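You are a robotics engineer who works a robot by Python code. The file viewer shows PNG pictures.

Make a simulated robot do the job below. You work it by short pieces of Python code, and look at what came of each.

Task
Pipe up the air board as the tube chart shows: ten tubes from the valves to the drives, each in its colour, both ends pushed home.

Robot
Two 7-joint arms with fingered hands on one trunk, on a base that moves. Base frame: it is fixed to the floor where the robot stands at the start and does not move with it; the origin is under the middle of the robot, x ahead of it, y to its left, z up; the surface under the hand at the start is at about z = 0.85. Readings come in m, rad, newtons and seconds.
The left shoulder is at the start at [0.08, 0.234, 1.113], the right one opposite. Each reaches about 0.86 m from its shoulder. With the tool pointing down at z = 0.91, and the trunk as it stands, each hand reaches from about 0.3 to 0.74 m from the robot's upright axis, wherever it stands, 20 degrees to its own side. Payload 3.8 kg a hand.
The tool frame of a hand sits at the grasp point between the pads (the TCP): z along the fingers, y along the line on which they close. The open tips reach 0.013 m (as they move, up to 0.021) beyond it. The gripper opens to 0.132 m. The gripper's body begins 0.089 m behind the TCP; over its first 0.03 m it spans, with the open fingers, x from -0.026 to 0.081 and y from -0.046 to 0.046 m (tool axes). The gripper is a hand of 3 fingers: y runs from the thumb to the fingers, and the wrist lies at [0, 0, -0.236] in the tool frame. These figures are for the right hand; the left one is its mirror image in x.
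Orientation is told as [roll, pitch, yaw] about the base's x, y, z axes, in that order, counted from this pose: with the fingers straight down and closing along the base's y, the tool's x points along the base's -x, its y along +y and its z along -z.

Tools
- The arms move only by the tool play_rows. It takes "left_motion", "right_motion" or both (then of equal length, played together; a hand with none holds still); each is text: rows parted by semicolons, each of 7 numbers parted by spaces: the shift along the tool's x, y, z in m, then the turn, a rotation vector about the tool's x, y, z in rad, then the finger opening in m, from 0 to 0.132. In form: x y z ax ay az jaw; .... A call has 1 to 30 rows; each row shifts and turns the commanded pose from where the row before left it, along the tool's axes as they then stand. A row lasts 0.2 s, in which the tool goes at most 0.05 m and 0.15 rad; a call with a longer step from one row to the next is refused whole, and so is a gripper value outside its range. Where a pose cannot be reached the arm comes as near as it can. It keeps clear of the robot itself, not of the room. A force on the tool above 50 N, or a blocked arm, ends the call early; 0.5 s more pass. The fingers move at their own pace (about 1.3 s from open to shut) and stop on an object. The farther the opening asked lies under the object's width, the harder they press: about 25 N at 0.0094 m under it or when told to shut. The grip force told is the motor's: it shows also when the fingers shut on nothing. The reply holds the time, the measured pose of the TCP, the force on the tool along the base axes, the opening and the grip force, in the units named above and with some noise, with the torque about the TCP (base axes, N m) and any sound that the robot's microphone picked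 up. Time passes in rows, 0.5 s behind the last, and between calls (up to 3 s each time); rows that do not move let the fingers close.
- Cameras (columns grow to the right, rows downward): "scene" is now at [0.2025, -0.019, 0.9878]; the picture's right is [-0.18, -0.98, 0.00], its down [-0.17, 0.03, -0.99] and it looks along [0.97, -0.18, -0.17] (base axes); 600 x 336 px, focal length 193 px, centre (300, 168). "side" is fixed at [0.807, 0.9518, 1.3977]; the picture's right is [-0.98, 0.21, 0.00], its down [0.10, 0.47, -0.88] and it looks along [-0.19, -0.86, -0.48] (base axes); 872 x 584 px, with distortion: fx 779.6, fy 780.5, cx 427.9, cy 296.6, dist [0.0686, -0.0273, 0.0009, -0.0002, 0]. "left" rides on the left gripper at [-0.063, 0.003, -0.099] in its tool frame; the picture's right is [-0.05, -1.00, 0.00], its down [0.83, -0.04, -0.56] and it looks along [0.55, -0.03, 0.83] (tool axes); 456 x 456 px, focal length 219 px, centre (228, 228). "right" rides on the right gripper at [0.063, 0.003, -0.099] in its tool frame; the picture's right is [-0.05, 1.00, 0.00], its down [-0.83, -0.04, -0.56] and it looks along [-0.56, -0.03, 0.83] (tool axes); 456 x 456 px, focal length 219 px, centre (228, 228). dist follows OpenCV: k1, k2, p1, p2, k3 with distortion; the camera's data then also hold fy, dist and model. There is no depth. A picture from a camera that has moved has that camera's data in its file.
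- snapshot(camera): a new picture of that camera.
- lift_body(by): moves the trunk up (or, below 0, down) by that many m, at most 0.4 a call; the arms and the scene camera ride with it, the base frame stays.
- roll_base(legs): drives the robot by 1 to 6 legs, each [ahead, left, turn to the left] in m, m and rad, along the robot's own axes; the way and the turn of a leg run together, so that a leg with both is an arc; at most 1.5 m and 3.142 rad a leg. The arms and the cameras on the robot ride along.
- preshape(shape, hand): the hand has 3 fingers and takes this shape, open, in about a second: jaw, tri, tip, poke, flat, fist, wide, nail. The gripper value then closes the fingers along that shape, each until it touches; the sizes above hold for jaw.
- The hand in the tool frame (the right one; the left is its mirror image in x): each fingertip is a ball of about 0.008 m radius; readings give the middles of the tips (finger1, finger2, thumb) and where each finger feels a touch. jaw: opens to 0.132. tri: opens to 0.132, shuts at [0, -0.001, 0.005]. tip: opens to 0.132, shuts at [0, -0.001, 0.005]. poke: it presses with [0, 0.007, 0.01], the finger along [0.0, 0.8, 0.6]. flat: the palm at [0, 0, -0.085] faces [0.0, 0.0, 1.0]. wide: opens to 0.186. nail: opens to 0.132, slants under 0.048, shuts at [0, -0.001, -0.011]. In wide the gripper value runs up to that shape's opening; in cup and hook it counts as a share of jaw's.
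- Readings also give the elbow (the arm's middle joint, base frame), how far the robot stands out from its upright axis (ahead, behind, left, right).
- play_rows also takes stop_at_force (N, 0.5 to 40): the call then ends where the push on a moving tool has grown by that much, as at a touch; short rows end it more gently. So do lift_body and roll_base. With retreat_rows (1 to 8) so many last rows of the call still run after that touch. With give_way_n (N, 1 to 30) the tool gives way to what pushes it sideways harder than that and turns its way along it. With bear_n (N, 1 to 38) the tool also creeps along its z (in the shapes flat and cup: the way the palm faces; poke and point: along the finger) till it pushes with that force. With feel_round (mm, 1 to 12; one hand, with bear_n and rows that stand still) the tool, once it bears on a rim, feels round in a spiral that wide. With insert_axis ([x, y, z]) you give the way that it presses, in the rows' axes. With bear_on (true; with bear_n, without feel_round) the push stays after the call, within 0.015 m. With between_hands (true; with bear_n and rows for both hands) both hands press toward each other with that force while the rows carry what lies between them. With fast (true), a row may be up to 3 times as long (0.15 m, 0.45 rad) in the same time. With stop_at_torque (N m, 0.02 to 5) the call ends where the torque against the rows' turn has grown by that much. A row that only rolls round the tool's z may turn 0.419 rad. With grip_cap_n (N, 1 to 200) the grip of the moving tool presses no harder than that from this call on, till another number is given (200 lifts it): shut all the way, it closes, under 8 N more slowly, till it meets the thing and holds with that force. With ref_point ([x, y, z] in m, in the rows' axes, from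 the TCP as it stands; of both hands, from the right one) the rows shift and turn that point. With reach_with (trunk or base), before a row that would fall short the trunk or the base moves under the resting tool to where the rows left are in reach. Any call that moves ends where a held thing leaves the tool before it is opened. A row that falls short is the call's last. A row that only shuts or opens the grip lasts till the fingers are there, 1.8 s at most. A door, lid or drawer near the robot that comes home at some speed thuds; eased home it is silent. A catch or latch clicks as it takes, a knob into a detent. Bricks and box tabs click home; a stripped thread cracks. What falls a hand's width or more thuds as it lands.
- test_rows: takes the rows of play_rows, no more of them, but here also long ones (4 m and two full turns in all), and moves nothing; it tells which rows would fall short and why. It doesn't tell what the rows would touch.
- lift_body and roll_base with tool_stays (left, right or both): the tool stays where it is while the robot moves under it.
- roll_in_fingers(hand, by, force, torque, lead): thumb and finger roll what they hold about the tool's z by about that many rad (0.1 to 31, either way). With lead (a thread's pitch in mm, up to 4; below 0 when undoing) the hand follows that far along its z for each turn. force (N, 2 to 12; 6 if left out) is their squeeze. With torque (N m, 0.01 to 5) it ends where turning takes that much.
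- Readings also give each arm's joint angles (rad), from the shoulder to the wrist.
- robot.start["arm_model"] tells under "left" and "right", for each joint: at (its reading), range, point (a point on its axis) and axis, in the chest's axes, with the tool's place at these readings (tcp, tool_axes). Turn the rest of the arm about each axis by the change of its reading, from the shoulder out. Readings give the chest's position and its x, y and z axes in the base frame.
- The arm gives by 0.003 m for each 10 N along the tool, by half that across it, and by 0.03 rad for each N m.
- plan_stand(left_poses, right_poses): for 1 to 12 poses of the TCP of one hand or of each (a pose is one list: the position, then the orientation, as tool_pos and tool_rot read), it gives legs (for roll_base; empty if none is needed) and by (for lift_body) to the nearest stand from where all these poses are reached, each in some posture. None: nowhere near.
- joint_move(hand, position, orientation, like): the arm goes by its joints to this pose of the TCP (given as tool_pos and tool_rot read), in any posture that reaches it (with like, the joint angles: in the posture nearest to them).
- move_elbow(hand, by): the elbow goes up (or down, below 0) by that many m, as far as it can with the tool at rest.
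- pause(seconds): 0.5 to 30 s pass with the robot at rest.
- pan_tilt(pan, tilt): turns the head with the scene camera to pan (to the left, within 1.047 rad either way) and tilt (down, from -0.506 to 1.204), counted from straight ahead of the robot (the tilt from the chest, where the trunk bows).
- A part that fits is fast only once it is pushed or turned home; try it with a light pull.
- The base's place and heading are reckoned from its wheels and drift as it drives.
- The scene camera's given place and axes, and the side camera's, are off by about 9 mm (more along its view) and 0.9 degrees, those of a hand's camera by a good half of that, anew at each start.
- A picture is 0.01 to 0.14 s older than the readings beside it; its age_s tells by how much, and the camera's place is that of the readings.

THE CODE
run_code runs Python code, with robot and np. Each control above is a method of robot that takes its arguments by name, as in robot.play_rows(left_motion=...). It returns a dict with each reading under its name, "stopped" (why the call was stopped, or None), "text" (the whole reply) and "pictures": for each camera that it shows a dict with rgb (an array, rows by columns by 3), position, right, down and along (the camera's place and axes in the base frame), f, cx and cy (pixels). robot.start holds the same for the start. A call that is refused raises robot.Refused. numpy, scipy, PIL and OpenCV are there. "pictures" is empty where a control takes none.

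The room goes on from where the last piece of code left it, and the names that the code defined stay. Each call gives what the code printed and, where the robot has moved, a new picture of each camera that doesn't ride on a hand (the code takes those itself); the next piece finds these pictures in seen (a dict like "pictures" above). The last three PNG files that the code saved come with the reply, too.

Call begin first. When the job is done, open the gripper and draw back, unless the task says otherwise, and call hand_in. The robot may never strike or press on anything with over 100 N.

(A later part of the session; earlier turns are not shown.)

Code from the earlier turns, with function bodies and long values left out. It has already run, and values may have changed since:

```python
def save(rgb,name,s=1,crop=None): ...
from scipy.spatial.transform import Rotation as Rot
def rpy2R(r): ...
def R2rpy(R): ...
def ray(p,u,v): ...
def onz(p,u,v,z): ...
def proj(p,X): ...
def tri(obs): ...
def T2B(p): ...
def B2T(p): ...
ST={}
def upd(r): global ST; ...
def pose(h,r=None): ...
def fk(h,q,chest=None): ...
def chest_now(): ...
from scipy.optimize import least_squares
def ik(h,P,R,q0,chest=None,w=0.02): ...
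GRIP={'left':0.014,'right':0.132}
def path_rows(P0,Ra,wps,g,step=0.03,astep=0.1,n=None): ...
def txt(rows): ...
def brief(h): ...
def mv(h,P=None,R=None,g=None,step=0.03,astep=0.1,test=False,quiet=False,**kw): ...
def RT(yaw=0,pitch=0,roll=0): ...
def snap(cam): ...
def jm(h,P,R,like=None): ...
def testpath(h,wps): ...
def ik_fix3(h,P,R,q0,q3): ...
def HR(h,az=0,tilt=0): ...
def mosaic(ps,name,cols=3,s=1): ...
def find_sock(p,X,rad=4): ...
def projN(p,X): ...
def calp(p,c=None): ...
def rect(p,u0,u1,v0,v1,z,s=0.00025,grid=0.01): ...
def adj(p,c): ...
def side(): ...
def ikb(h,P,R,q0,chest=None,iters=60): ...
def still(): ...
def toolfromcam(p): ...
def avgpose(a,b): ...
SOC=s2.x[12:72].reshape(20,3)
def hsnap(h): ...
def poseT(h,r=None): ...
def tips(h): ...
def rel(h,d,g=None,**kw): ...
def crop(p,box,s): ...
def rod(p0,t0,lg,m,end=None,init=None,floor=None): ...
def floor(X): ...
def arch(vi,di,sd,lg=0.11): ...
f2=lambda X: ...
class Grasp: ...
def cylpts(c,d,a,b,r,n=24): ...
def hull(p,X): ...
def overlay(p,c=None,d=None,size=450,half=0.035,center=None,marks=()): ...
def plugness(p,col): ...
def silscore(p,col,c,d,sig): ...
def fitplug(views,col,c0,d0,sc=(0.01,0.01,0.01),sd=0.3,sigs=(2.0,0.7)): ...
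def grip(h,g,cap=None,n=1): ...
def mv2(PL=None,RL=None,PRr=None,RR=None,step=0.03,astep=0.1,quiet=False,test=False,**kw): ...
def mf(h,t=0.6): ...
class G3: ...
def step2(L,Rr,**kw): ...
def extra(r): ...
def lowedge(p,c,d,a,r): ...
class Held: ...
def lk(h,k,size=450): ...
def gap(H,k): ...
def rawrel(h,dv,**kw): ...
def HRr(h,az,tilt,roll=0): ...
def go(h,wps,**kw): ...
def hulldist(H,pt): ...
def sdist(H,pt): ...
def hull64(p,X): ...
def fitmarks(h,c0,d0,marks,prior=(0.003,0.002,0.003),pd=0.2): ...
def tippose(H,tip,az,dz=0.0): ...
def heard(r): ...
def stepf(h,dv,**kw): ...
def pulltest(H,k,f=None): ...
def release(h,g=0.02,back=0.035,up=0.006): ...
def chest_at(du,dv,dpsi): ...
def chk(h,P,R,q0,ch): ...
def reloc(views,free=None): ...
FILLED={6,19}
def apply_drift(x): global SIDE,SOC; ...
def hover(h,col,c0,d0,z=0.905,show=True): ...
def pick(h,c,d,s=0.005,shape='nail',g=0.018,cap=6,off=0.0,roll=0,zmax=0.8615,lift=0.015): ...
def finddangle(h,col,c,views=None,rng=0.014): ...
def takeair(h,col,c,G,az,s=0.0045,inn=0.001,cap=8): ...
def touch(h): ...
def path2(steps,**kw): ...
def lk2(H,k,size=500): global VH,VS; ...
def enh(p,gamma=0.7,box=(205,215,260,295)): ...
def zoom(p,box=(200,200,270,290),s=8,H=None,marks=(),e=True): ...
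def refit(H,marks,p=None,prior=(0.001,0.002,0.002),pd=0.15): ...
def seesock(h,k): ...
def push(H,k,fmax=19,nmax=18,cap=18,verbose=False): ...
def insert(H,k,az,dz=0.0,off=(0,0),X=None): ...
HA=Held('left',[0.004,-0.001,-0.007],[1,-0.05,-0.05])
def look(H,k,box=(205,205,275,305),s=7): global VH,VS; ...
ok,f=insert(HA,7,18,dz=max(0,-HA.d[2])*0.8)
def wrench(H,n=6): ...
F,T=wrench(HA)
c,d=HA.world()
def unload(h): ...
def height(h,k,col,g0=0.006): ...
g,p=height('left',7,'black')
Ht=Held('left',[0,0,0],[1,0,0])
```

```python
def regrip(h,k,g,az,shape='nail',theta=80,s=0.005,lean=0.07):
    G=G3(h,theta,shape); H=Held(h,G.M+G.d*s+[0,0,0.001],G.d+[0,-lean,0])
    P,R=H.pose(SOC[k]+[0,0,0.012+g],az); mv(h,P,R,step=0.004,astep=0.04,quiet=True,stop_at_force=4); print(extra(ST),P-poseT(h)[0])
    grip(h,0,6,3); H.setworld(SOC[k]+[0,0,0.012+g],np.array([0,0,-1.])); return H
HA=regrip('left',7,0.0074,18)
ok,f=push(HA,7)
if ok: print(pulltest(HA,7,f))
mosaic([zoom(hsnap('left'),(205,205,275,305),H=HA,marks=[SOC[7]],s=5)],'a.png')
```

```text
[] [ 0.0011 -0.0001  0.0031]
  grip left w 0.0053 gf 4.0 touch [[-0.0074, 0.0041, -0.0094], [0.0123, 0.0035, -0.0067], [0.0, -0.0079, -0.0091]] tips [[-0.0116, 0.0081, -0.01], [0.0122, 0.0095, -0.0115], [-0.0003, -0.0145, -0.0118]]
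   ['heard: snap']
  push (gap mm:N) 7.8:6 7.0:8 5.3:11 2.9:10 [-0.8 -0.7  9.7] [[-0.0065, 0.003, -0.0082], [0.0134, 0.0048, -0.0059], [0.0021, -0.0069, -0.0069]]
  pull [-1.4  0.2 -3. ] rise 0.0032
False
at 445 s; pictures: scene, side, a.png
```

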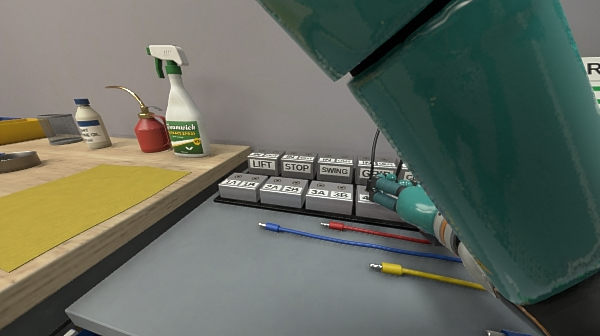

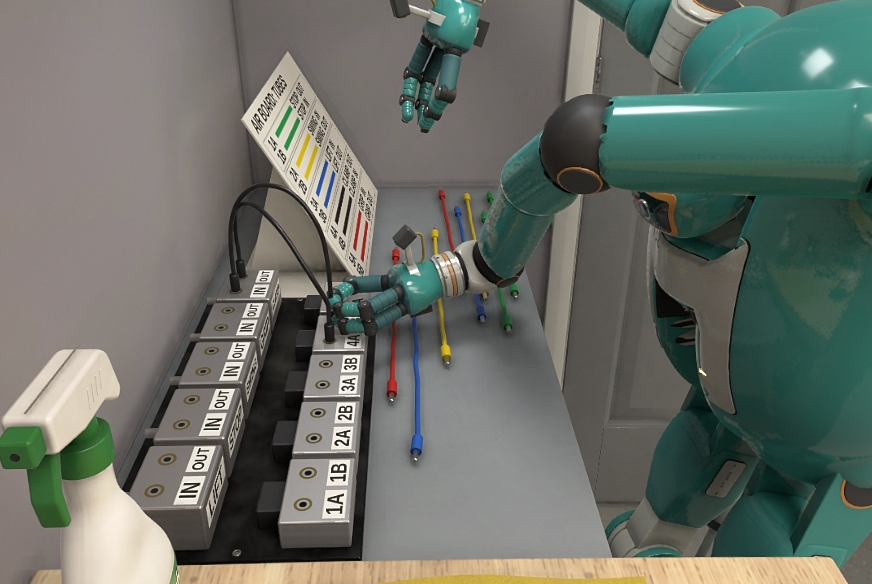

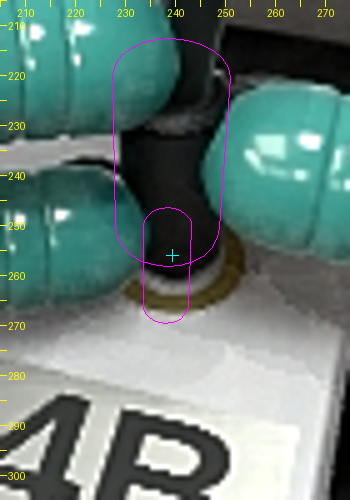

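```python
FILLED.add(7)
release('left',g=0.018,back=0.03,up=0.004)
def seatview(h,k,size=400):
    p=hsnap(h); return overlay(p,SOC[k]+[0,0,0.012],np.array([0,0,-1.]),size,0.022)
ims=[seatview('left',7),seatview('left',6)]
P,R=poseT('left'); r=go('left',[(P+[-0.04,0,0.04],HR('left',15,62)),([0.60,0.30,1.02],HR('left',-10,30))])
mosaic(ims+[hsnap('left')['rgb']],'a.png',3)
```

```text
left T-pos [0.6907 0.2279 0.9171] z [ 0.938  0.301 -0.17 ] x [-0.183  0.014 -0.983] F [-0.5 -0.4  0. ] w 0.0181 gf 0.1 q [1.883, -0.23, -2.14, 1.297, -2.484, 1.618, 0.831] elbow [0.434 0.356 1.177] stop None
left T-pos [0.6012 0.2996 1.0202] z [ 0.49  -0.092 -0.867] x [-0.854  0.148 -0.499] F [ 0.4 -0.6  1.1] w 0.0181 gf 0.1 q [2.114, 0.656, -1.723, 2.002, -1.815, 1.019, -0.021] elbow [0.421 0.586 1.346] stop None
at 451 s; pictures: scene, side, a.png
```

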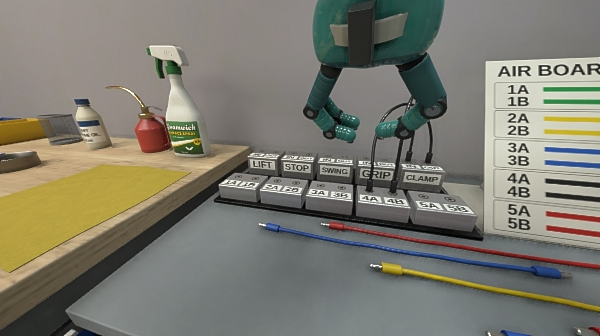

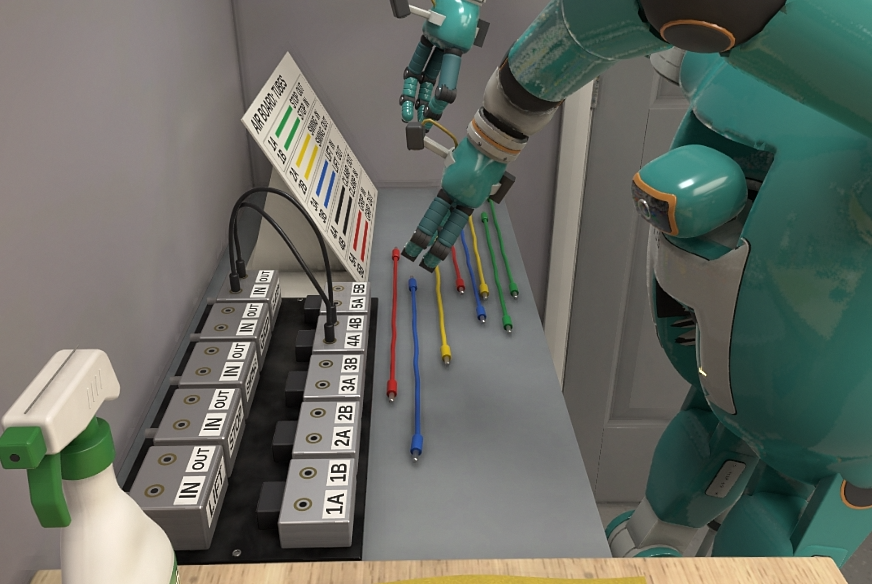

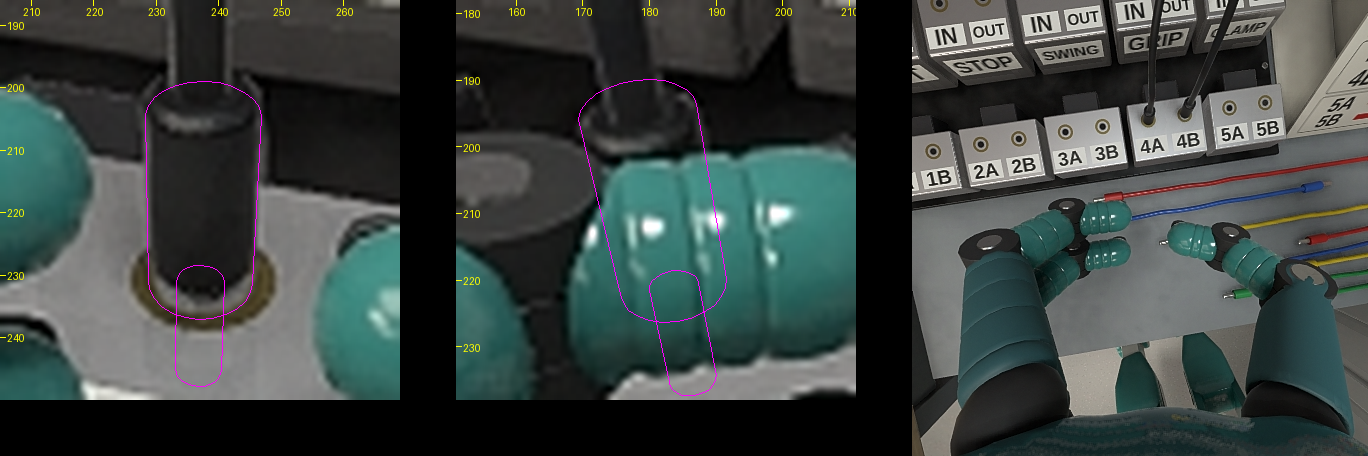

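```python
r=go('left',[([0.645,0.235,0.96],HR('left',15,60)),([0.665,0.24,0.915],HR('left',15,82))])
grip('left',0.09,200,5)
p=hsnap('left'); dn=np.array([0,0,-1.])
mosaic([overlay(p,None,None,500,0.02,center=SOC[k]+[0,0,0.01]) for k in(6,7,18,19)],'a.png',2)
```

```text
left T-pos [0.6639 0.2407 0.915 ] z [ 0.954  0.264 -0.139] x [-0.136 -0.031 -0.99 ] F [ 0.4 -0.4 -0.2] w 0.0181 gf 0.1 q [1.887, -0.199, -2.162, 1.454, -2.534, 1.707, 0.981] elbow [0.437 0.362 1.181] stop None
  grip left w 0.0851 gf 0.0 touch None tips [[-0.0117, 0.0531, 0.0044], [0.0122, 0.0524, 0.0053], [0.0001, -0.0537, 0.0038]]
at 456 s; pictures: scene, side, a.png
```

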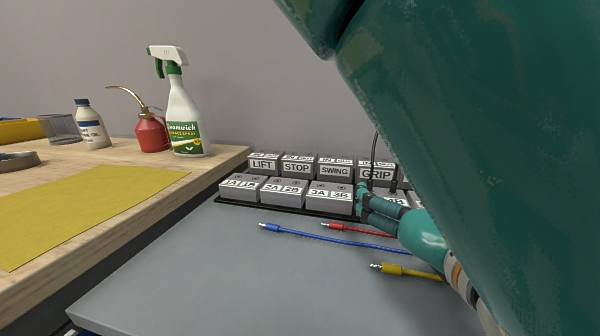

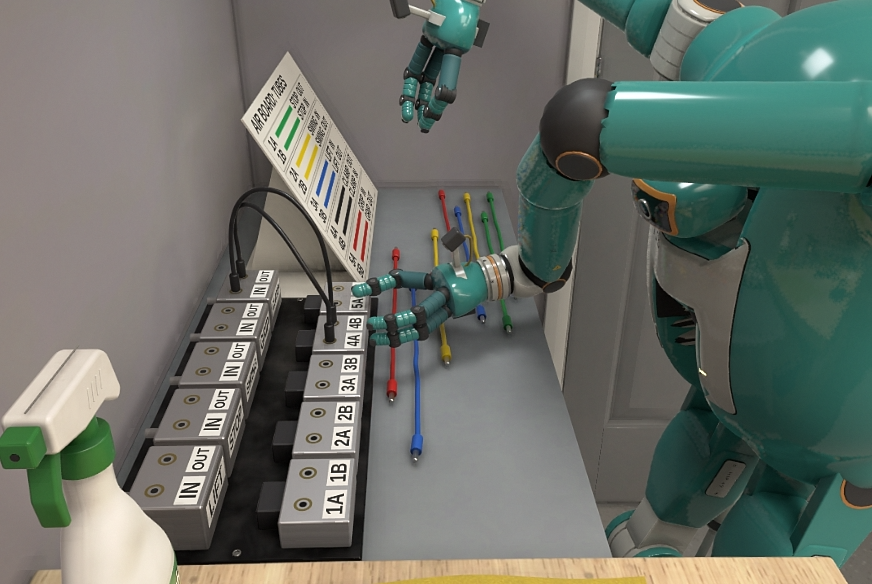

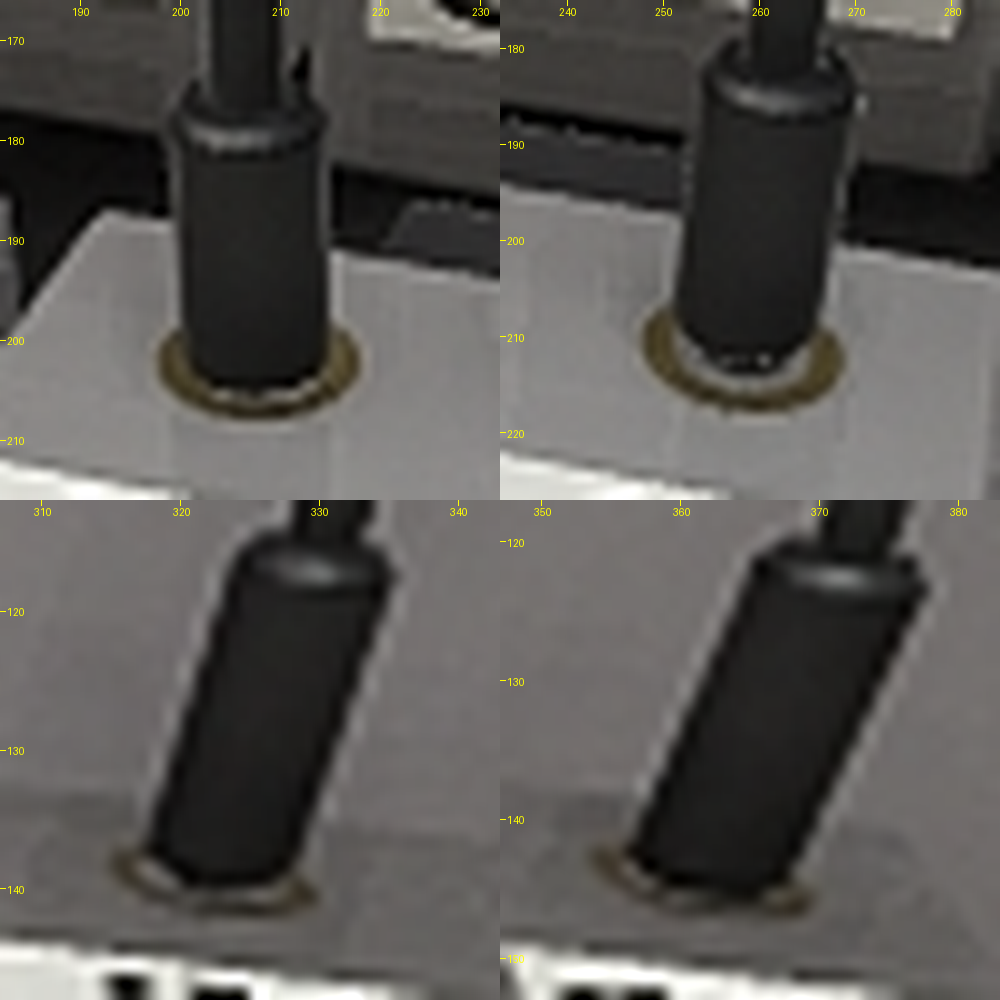

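```python
grip('left',0.02,200,6)
G=G3('left',80,'nail'); H=Held('left',G.M+G.d*0.005+[0,0,0.001],G.d+[0,-0.07,0]); P,R=H.pose(SOC[7]+[0,0,0.015],18)
mv('left',P-R[:,2]*0.02,R,step=0.01,quiet=True)
HA=regrip('left',7,0.003,18)
def seat(H,k,f=None,ftop=17):
    h=H.h; log=[]
    f,_=stepf(h,[0,0,0],grip_cap_n=20)
    for i in range(12):
        if f[2]>ftop-1: break
        f,hd=stepf(h,np.r_[np.clip(f[:2]*0.0003,-0.001,0.001),-min(0.0025,(ftop-f[2])*0.0005)]); log.append('%.1f:%.0f%s'%(gap(H,k)*1000,f[2],hd or ''))
        if not touch(h): break
    print('  seat',' '.join(log),touch(h)); return f
f=seat(HA,7)
im=zoom(hsnap('left'),(205,205,275,285),H=HA,marks=[SOC[7]],s=6)
unload('left'); release('left',g=0.018,back=0.03,up=0.004)
mosaic([im,overlay(hsnap('left'),None,None,480,0.02,center=SOC[7]+[0,0,0.01])],'a.png')
```

```text
grip left w 0.0199 gf 0.0 touch None tips [[-0.0119, 0.0178, -0.0109], [0.0123, 0.0182, -0.0114], [-0.0009, -0.0191, -0.0121]]
[] [ 0.0009 -0.0014 -0.0005]
  grip left w 0.0036 gf 4.2 touch [[-0.0062, 0.0026, -0.0089], [0.0112, 0.0027, -0.0085], [-0.0003, -0.0089, -0.0088]] tips [[-0.0121, 0.006, -0.0095], [0.0116, 0.0094, -0.0106], [0.0008, -0.0155, -0.0122]]
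  seat 3.7:5 2.6:9 1.2:9 0.7:12 -0.3:17 [[-0.0072, 0.002, -0.0069], [0.0146, 0.0035, -0.0058], [0.0016, -0.0081, -0.0075]]
left T-pos [0.6909 0.2279 0.9148] z [ 0.937  0.304 -0.173] x [-0.186  0.014 -0.982] F [ 1.  -0.8 -0.3] w 0.0183 gf 0.0 q [1.876, -0.232, -2.143, 1.29, -2.482, 1.614, 0.829] elbow [0.435 0.357 1.178] stop None
at 474 s; pictures: scene, side, a.png
```

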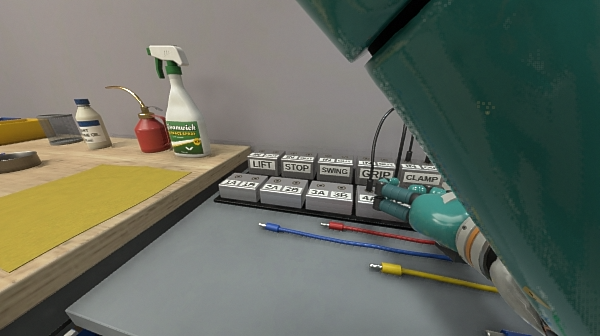

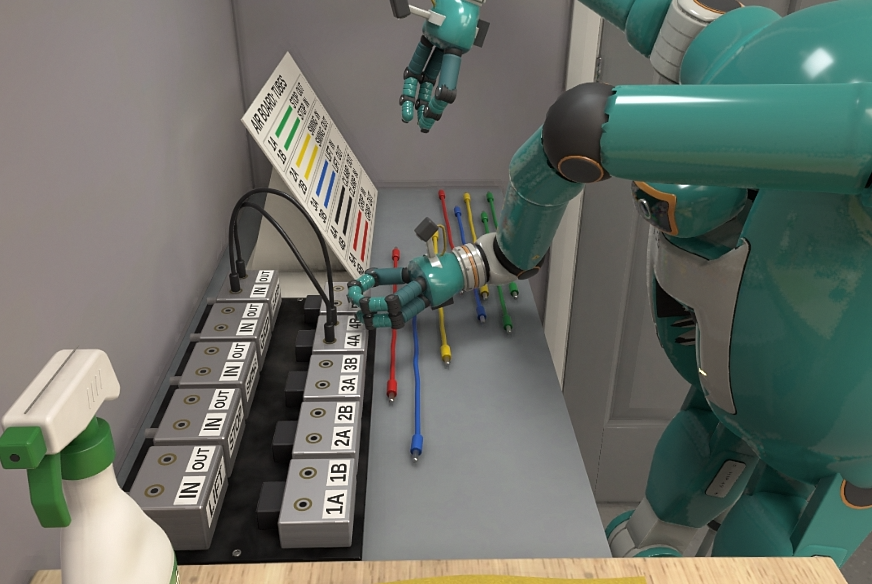

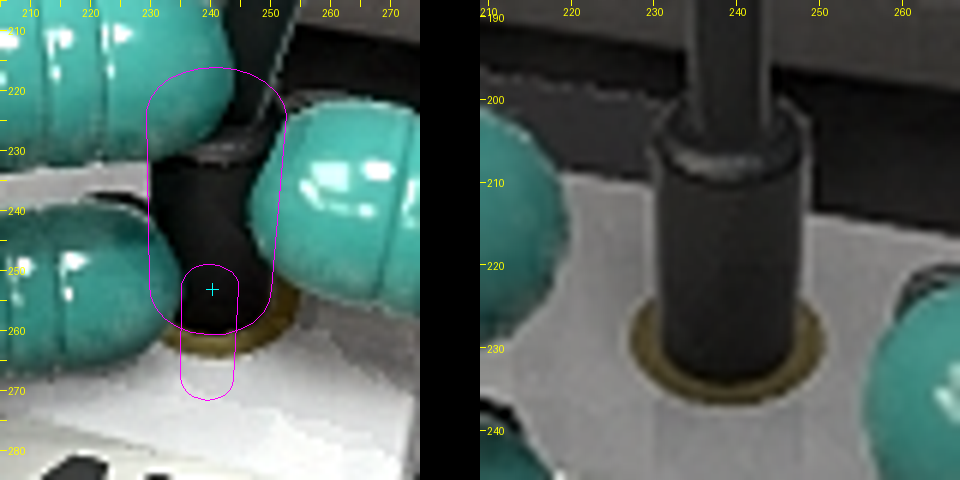

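```python
def toolpt(h,u,v,x):
    p=calp(dict(cam=h,tool=(np.zeros(3),np.eye(3)),f=218.8,cx=228.,cy=228.)); o,d=ray(p,u,v); return o+d*(x-o[0])/d[0]
print('nail',[toolpt('left',*a).round(4) for a in[(173.7,203.7,-0.0225),(106.3,235.2,-0.0225),(305.2,230,-0.0105),(375.5,268.5,-0.0105)]])
print('jaw',[toolpt('left',*a).round(4) for a in[(170+535/3.5-130,170+100/3.5,-0.0225),(170+865/3.5-130,170+195/3.5,-0.0105)]])
P,R=poseT('left'); r=go('left',[(P+[-0.04,0,0.04],HR('left',15,62)),([0.60,0.33,1.04],HR('left',-10,30)),([0.60,0.56,1.12],HR('left',-30,20))])
G=G3('right',75); H=Held('right',G.M+G.d*0.0045,G.d); P,R=H.pose(SOC[18]+[0,0,0.0135],-53)
r=go('right',[([0.63,0.32,1.04],HR('right',10,35)),([0.73,0.35,0.99],HR('right',-20,48)),([0.79,0.27,0.975],HR('right',-50,62)),(P-R[:,2]*0.03+[0,0,0.006],R)],step=0.025)
p=hsnap('right'); c,d,scs=fitplug([p],'black',SOC[18]+[0,0,0.0135],[0,0,-1],sc=(0.002,0.002,0),sd=0,sigs=(0.7,)); print(c-SOC[18],scs)
mosaic([overlay(p,c,d,400,0.025)],'a.png')
```

```text
nail [array([-0.0225,  0.0291, -0.0203]), array([-0.0225,  0.0463, -0.0446]), array([-0.0105, -0.0312, -0.0183]), array([-0.0105, -0.0508, -0.0432])]
jaw [array([-0.0225,  0.0217, -0.0146]), array([-0.0105, -0.0234, -0.0152])]
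left T-pos [0.5996 0.5638 1.1178] z [ 0.301 -0.17  -0.938] x [-0.815  0.466 -0.345] F [0.4 0.1 0.2] w 0.0183 gf 0.0 q [2.091, 1.379, -1.691, 1.855, -1.176, 1.166, -1.44] elbow [0.274 0.761 1.342] stop None
right T-pos [0.8238 0.2116 0.946 ] z [ 0.579 -0.773 -0.258] x [ 0.153 -0.207  0.966] F [-0.5  0.7 -0.6] w 0.0211 gf 0.0 q [1.609, 0.117, -1.869, 0.688, -2.358, 1.777, 0.569] elbow [0.524 0.179 1.134] stop None
[0.0007 0.0002 0.0135] [0.47]
at 485 s; pictures: scene, side, a.png
```

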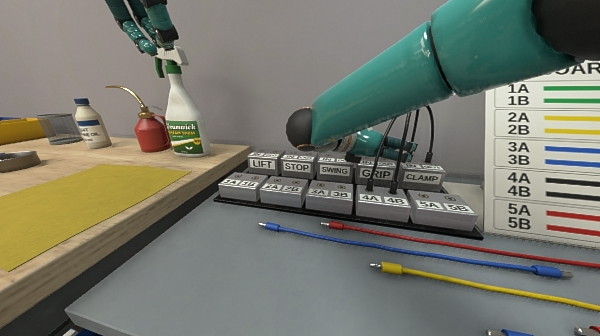

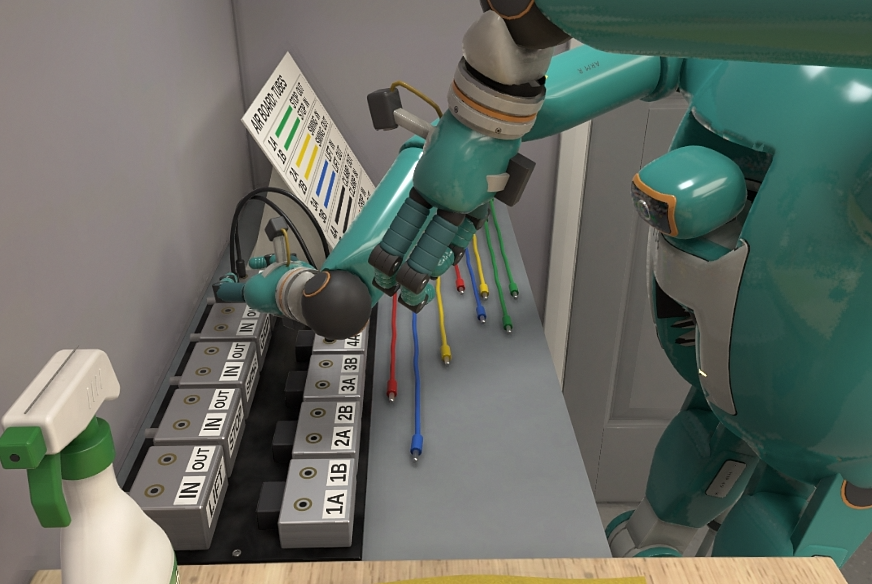

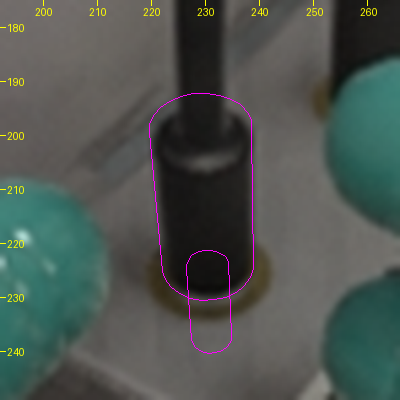

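```python
P,R=H.pose(c,-53); mv('right',P,R,step=0.006,quiet=True,stop_at_force=4); print(extra(ST))
grip('right',0,6,3); H.setworld(c,np.array([0,0,-1.]))
f=seat(H,18); unload('right'); release('right',g=0.02,back=0.03,up=0.012)
im=overlay(hsnap('right'),None,None,400,0.02,center=SOC[18]+[0,0,0.01])
OUT_R=[([0.79,0.27,0.975],HR('right',-50,62)),([0.73,0.35,0.99],HR('right',-20,48)),([0.63,0.32,1.04],HR('right',10,35)),([0.61,0.09,1.13],HR('right',20,20))]
r=go('right',OUT_R,step=0.025)
mosaic([im],'a.png')
```

```text
[]
  grip right w 0.0056 gf 5.7 touch [[0.0071, 0.0028, 0.0052], [-0.0147, 0.0067, 0.0091], [0.0003, -0.0081, 0.0034]] tips [[0.0123, 0.0071, 0.0049], [-0.0122, 0.01, 0.0068], [0.0005, -0.0143, 0.0037]]
  seat 1.5:8 1.2:13 1.6:17 [[0.0072, 0.0016, 0.0039], [-0.0131, 0.0056, 0.0103], [-0.0003, -0.008, 0.003]]
right T-pos [0.822  0.2085 0.9481] z [ 0.58  -0.773 -0.257] x [ 0.153 -0.207  0.966] F [ 0.9 -0.3 -2.1] w 0.021 gf 0.0 q [1.618, 0.136, -1.871, 0.728, -2.351, 1.789, 0.583] elbow [0.526 0.173 1.135] stop None
right T-pos [0.6112 0.0883 1.1291] z [ 0.318  0.119 -0.94 ] x [0.88 0.33 0.34] F [-0.2 -0.1  0.5] w 0.0191 gf 0.1 q [1.782, 1.58, -1.196, 2.199, -1.377, 1.449, -0.677] elbow [ 0.419 -0.211  1.31 ] stop None
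at 502 s; pictures: scene, side, a.png
```

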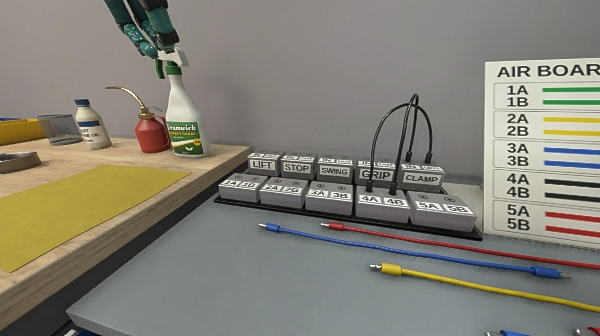

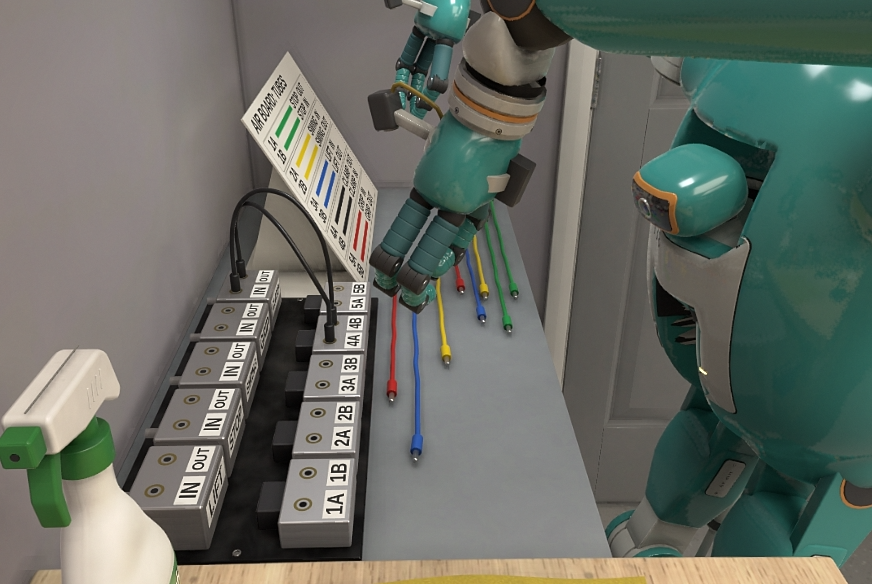

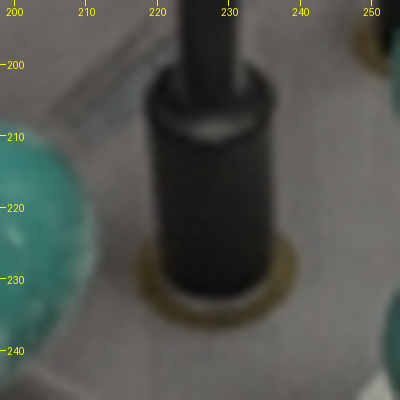

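```python
go('left',[([0.56,0.30,1.06],HR('left',-30,25))]); grip('left',0.12,200,7); upd(robot.pause(seconds=0.5)); v1=hsnap('left')
go('left',[([0.56,0.52,1.16],HR('left',-30,20))]); grip('left',0.03,200,7)
ps=side(); pc=snap('scene')
def findlying(views,col,c0,d0=(0,1,0),rng=0.012):
    d0=np.array(d0,float); g=np.arange(-rng,rng+1e-6,0.003)
    best=max((sum(silscore(p,col,np.r_[c0[0]+a,c0[1]+b,0.856],d0,1.5) for p in views),a,b) for a in g for b in g)
    return fitplug(views,col,np.r_[c0[0]+best[1],c0[1]+best[2],0.856],d0,sc=(0.01,0.01,0),sd=(0.2,0),sigs=(1.2,0.7))
LP={}
for n,col,uv in[('red1','red',(392,388)),('blue1','blue',(416,445)),('yel1','yellow',(445,353)),('red2','red',(460,284)),('blue2','blue',(481,313)),('yel2','yellow',(484,290)),('grn1','green',(507,323)),('grn2','green',(514,288))]:
    c,d,s=findlying([ps,v1],col,onz(ps,*uv,0.856)); LP[n]=(col,c,d); print(n,c,d,s)
mosaic([v1['rgb'],crop(pc,(200,130,600,336),2.2)],'a.png',2)
```

```text
left T-pos [0.5604 0.2986 1.0621] z [ 0.364 -0.205 -0.908] x [-0.788  0.452 -0.418] F [-0.3 -1.   0.2] w 0.0183 gf 0.0 q [2.204, 0.792, -1.696, 2.068, -1.518, 0.92, -0.52] elbow [0.391 0.619 1.379] stop None
  grip left w 0.1194 gf 0.0 touch None tips [[-0.0124, 0.0681, 0.0048], [0.0118, 0.0681, 0.0053], [0.0005, -0.069, 0.004]]
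left T-pos [0.5552 0.52   1.1577] z [ 0.299 -0.177 -0.938] x [-0.811  0.47  -0.347] F [-0.6  0.4  0.2] w 0.1194 gf 0.0 q [2.244, 1.401, -1.688, 1.991, -1.115, 1.216, -1.297] elbow [0.257 0.754 1.365] stop None
  grip left w 0.032 gf 0.0 touch None tips [[-0.0123, 0.023, -0.0108], [0.0115, 0.0226, -0.0109], [0.0005, -0.0237, -0.0117]]
red1 [0.6339 0.3277 0.856 ] [-0.0173  0.9999  0.    ] [0.48, 0.53]
blue1 [0.6022 0.4227 0.856 ] [0.1146 0.9934 0.    ] [0.36, 0.4]
yel1 [0.5677 0.2496 0.856 ] [-0.0512  0.9987  0.    ] [0.44, 0.52]
red2 [0.5418 0.06   0.856 ] [-0.0495  0.9988  0.    ] [0.49, 0.5]
blue2 [0.5159 0.1445 0.856 ] [-0.05    0.9987  0.    ] [0.47, 0.51]
yel2 [0.5072 0.0757 0.856 ] [-0.0297  0.9996  0.    ] [0.44, 0.45]
grn1 [0.4816 0.1716 0.856 ] [-0.0093  1.      0.    ] [0.47, 0.54]
grn2 [0.4632 0.074  0.856 ] [-0.0192  0.9998  0.    ] [0.48, 0.52]
at 513 s; pictures: scene, side, a.png
```

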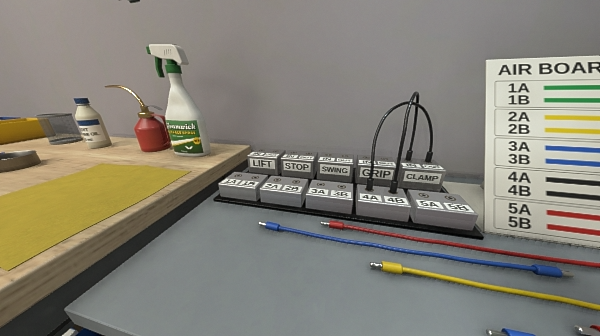

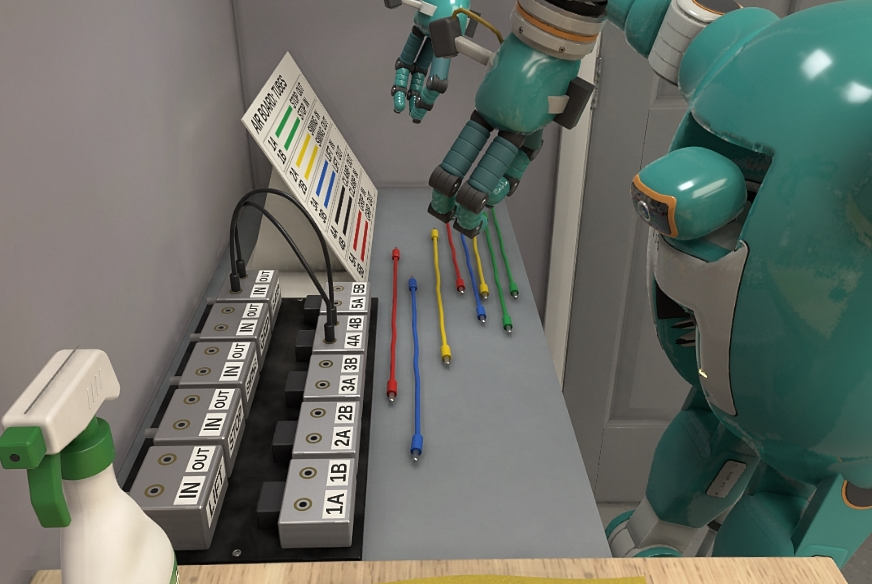

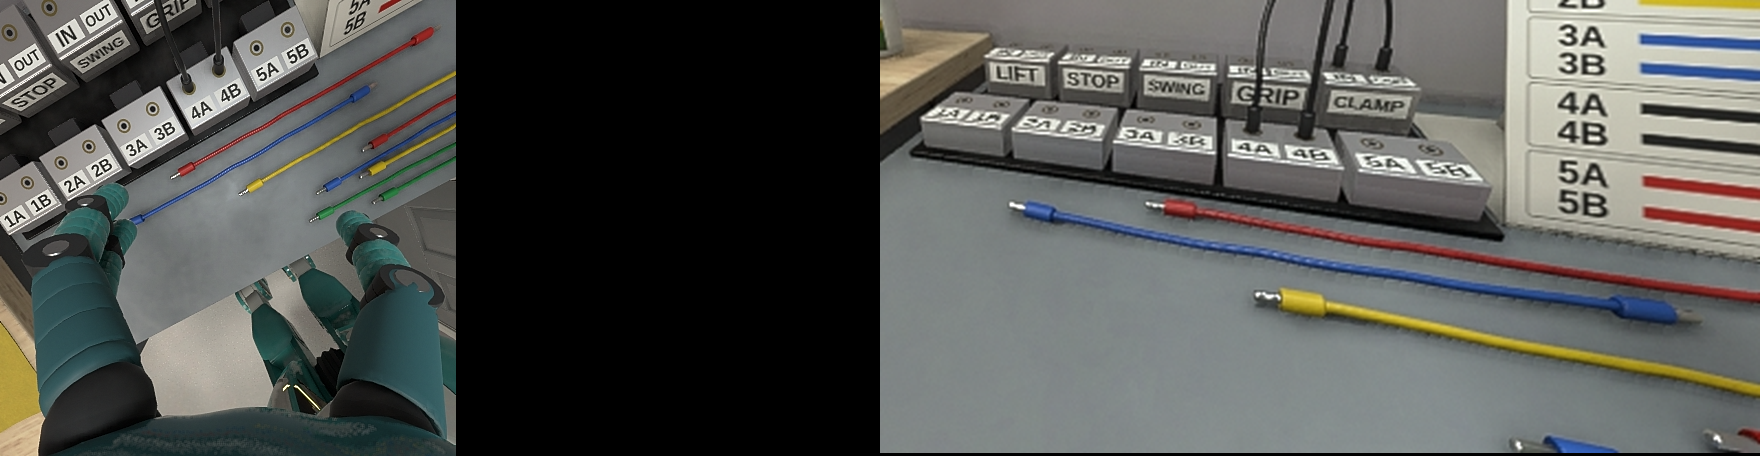

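```python
def adjc(p,c):
    q=dict(p); M=np.array([p['right'],p['down'],p['along']]).T; U,_,Vt=np.linalg.svd(M); M=U@Vt
    q['position']=p['position']+M@c[:3]; q['right'],q['down'],q['along']=(M@Rot.from_rotvec(c[3:]).as_matrix()).T; return q
pts=[(SOC[0],238.6,176.4),(SOC[1],250.9,177.7),(SOC[2],277.3,180),(SOC[3],295.5,181.4),(SOC[4],322.7,184.5),(SOC[5],342.3,186.4),(SOC[8],424.1,195),(SOC[9],450,197.7),(LP['blue1'][1],272.7,225.9),(LP['red1'][1],336.4,225),(LP['yel1'][1],391.8,267.3),(SOC[18]+[0,0,.013],408.6,155),(SOC[19]+[0,0,.013],429,156.8),(np.array([0.6169,0.3514,0.9682]),323,168)]
s=least_squares(lambda c:np.r_[np.concatenate([projN(adjc(pc,c),X)[0]-[u,v] for X,u,v in pts])/0.5,c/0.012],np.zeros(6),loss='soft_l1'); HC=s.x; print(HC,(s.fun[:-6]*0.5).round(1))
def head(): return adjc(snap('scene'),HC)
go('left',[([0.60,0.38,1.0],HR('left',-70,5))])
upd(robot.preshape(shape='jaw',hand='left')); grip('left',0.026,200,6)
c,d=hover('left','red',LP['red1'][1]-[0.01,0,0],LP['red1'][2],z=0.93)
```

```text
[-0.0015  0.002  -0.0101  0.0081  0.0131  0.0199] [-0.2 -0.6  4.4 -0.1 -0.  -0.1  0.6  0.4 -2.1 -0.1 -0.8  0.1 -0.6 -0.   0.1  0.1  4.7  1.6 -0.1  0.  -0.   0.2  0.3  0.2 -0.  -0.4 -0.  -1.5]
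left T-pos [0.6004 0.3805 1.0021] z [ 0.028 -0.08  -0.996] x [-0.342  0.936 -0.084] F [-0.2 -0.6  0.6] w 0.032 gf 0.0 q [1.983, 0.761, -1.684, 1.67, -1.196, 1.199, -1.777] elbow [0.421 0.631 1.312] stop None
  grip left w 0.0261 gf 0.2 touch None tips [[-0.0113, 0.0208, 0.0051], [0.0119, 0.0216, 0.0044], [0.0006, -0.0218, 0.0037]]
left T-pos [0.6239 0.3171 0.9299] z [-0.005 -0.001 -1.   ] x [-0.012  1.    -0.001] F [-0.   0.2 -1.3] w 0.026 gf 0.0 q [1.892, 0.44, -1.71, 1.384, -1.258, 1.218, -2.087] elbow [0.458 0.546 1.26 ] stop None
plug [0.6328 0.3297 0.856 ] [-0.0265  0.9996  0.    ] [0.54]
at 521 s; pictures: scene, side, a.png
```

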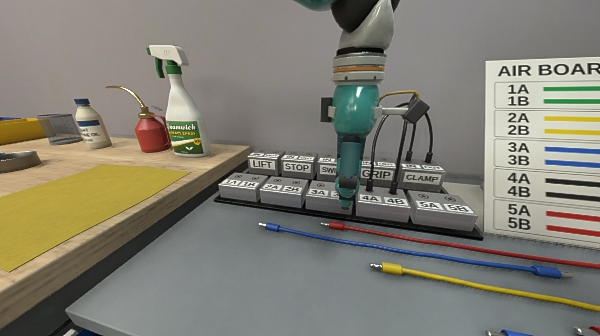

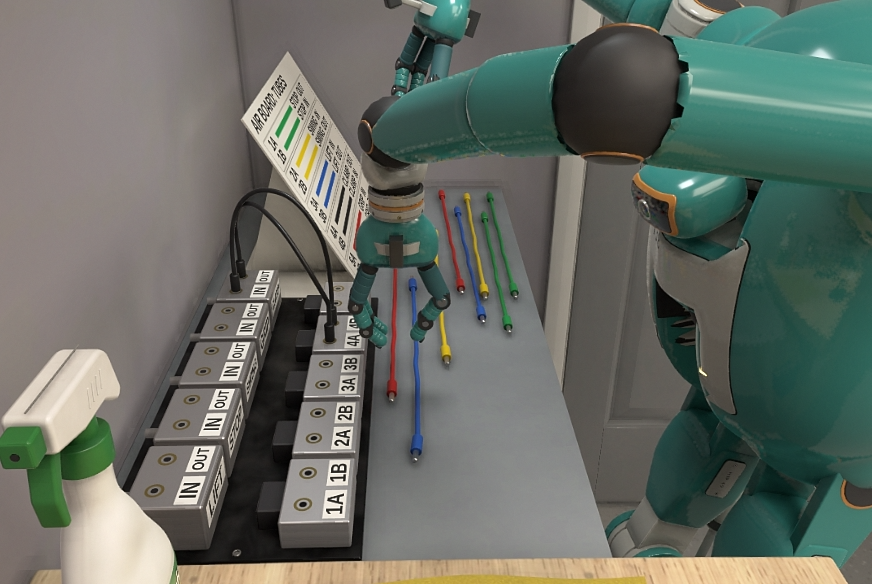

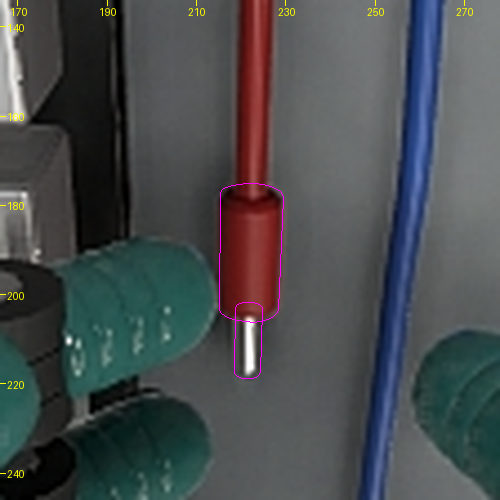

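```python
def drag(h,name,to,d1=None,via=(),zl=0.014):
    col,c0,d0=LP[name]
    if ST[h+'_shape']!='jaw': upd(robot.preshape(shape='jaw',hand=h)); grip(h,0.026,200,6)
    else: GRIP[h]=0.026
    res=hover(h,col,c0,d0,z=0.905,show=False)
    if res is None: return None
    c,d=res; ims=pick(h,c,d,s=0.001,shape='jaw',g=0.017,cap=8,zmax=0.864,lift=zl)
    if not touch(h) or sum(t is not None for t in touch(h))<2: print('not held'); return ims
    P,R=poseT(h); d1=np.array([*(d if d1 is None else d1)[:2],0.]); d1/=np.linalg.norm(d1); R1=HR(h,np.degrees(np.arctan2(-d1[1],-d1[0])),0)
    r=go(h,[(np.r_[v,P[2]],R1) for v in list(via)+[to]],step=0.015)
    if r is None or r['stopped']: return ims
    rel(h,[0,0,-zl+0.001],step=0.004,quiet=True); grip(h,0.022,None,2); rel(h,[0,0,0.035],step=0.015,quiet=True)
    LP[name]=(col,np.r_[to,0.856],d1); return ims
rel('left',[-0.02,0.02,0.01],quiet=True)
ims=drag('left','blue1',[0.485,0.52],[-0.25,1]); mosaic(ims,'a.png')
```

```text
left T-pos [0.6002 0.4101 0.9038] z [ 0.001 -0.003 -1.   ] x [ 0.109  0.994 -0.003] F [-1.3 -0.2 -0.9] w 0.026 gf 0.1 q [1.817, 0.7, -1.754, 1.635, -1.367, 1.143, -2.22] elbow [0.437 0.63  1.254] stop None
plug [0.602  0.4321 0.856 ] [0.0647 0.9979 0.    ] [0.52]
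  above: err [0.0019 0.0005]
  down True tips z [0.8594 0.8589 0.8609] None
  shut 0.009 7.7 [[-0.0103, 0.0067, 0.008], [0.0111, 0.0039, 0.0058], [-0.0003, -0.0075, 0.0058]] [0.8597 0.8591 0.8602]
  lifted 0.0085 8.1 [[-0.0092, 0.0057, 0.0065], [0.0113, 0.0035, 0.0063], [0.0009, -0.0065, 0.0048]]
left T-pos [0.4853 0.5201 0.8773] z [ 0.005 -0.002 -1.   ] x [-0.24   0.971 -0.004] F [-0.1 -0.9 -0.5] w 0.0086 gf 8.2 q [1.799, 1.117, -1.927, 2.142, -1.599, 1.002, -1.758] elbow [0.351 0.736 1.275] stop None
  grip left w 0.0221 gf 0.2 touch None tips [[-0.0115, 0.0184, 0.0045], [0.0119, 0.019, 0.0042], [-0.0004, -0.0201, 0.0039]]
at 537 s; pictures: scene, side, a.png
```

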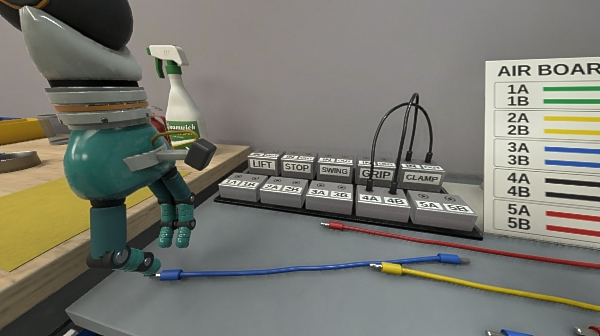

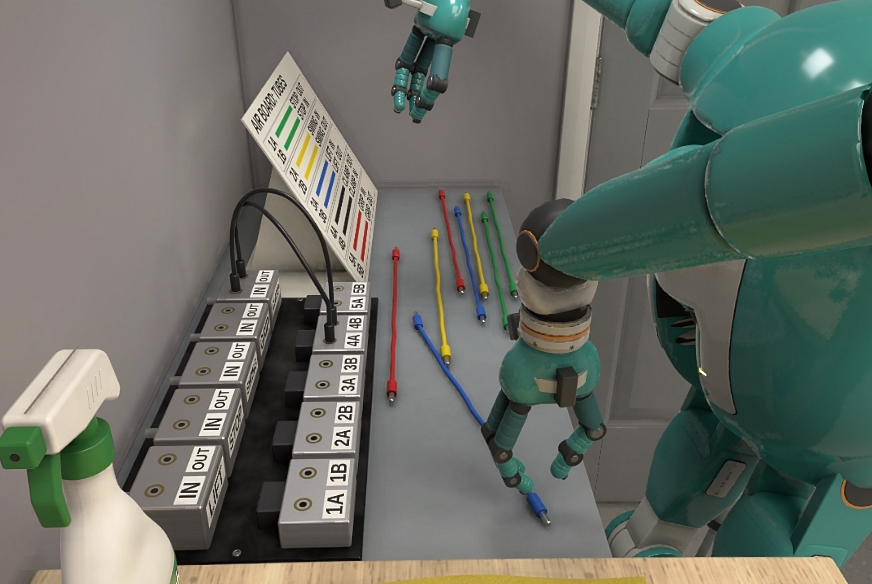

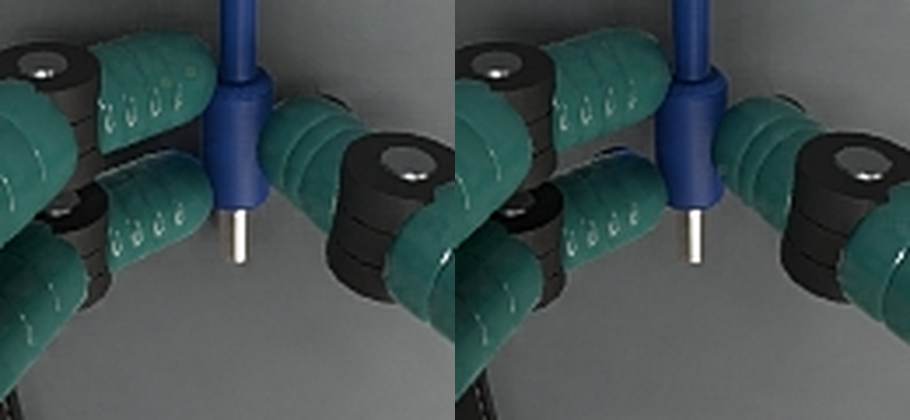

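```python
R=HR('left',12,0); mid=np.array([0.6325,0.330,0.864]); M=np.array([0,0.033,0.005])
r=go('left',[([0.56,0.40,0.94],HR('left',-30,0)),(mid-R@M+[-0.015,0,0.04],R)]); grip('left',0.05,200,2)
mv('left',mid-R@M+[0,0,0.012],R,step=0.01,stop_at_force=3)
mv('left',mid-R@M+[0,0,-0.002],R,step=0.0015,stop_at_force=2.5); print(tips('left'),touch('left'))
im=crop(hsnap('left'),(100,130,380,330),2)
rel('left',[-0.036,0.004,0.0005],step=0.006,stop_at_force=4); rel('left',[0,0,0.05],step=0.015,quiet=True)
mosaic([im,crop(hsnap('left'),(100,130,380,330),2)],'a.png')
```

```text
left T-pos [0.6239 0.2984 0.9104] z [ 0.001  0.003 -1.   ] x [-0.978 -0.21  -0.002] F [-0.2 -0.1  0.4] w 0.0225 gf 0.0 q [1.936, 0.365, -1.813, 1.347, -1.19, 1.129, -0.314] elbow [0.465 0.522 1.265] stop None
  grip left w 0.0502 gf 0.1 touch None tips [[-0.0126, 0.0334, 0.005], [0.0119, 0.0327, 0.0049], [0.0005, -0.0344, 0.0037]]
left T-pos [0.6402 0.2976 0.8791] z [ 0.001  0.005 -1.   ] x [-0.978 -0.209 -0.002] F [-0.1 -0.5 -0.2] w 0.0502 gf 0.2 q [1.871, 0.305, -1.827, 1.23, -1.208, 1.119, -0.372] elbow [0.465 0.512 1.235] stop None
  ! ["stopped in row 9 (left hand): the force on the tool changed by as much as was asked; the commanded pose now lies on the row's line, as far along as the tool got"]
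left T-pos [0.6393 0.2972 0.8686] z [-0.004 -0.005 -1.   ] x [-0.978 -0.207  0.005] F [-0.5  0.3 -0.3] w 0.0503 gf 0.1 q [1.848, 0.298, -1.829, 1.22, -1.215, 1.105, -0.38] elbow [0.471 0.51  1.229] stop stopped in row 9 (left hand): the force on the tool changed by as much as was asked; the commanded pose now lies on the row's line, as far along as the tool got
[[0.6447 0.3325 0.8634]
 [0.6208 0.3267 0.8636]
 [0.6459 0.2634 0.865 ]] [[-0.004, 0.0346, 0.0094], [0.0062, 0.0326, 0.0085], None]
left T-pos [0.6037 0.3017 0.8687] z [-0.003 -0.005 -1.   ] x [-0.978 -0.209  0.004] F [-0.2 -0.5  1.2] w 0.05 gf 0.1 q [1.881, 0.365, -1.854, 1.424, -1.26, 1.044, -0.244] elbow [0.465 0.523 1.246] stop None
at 549 s; pictures: scene, side, a.png
```

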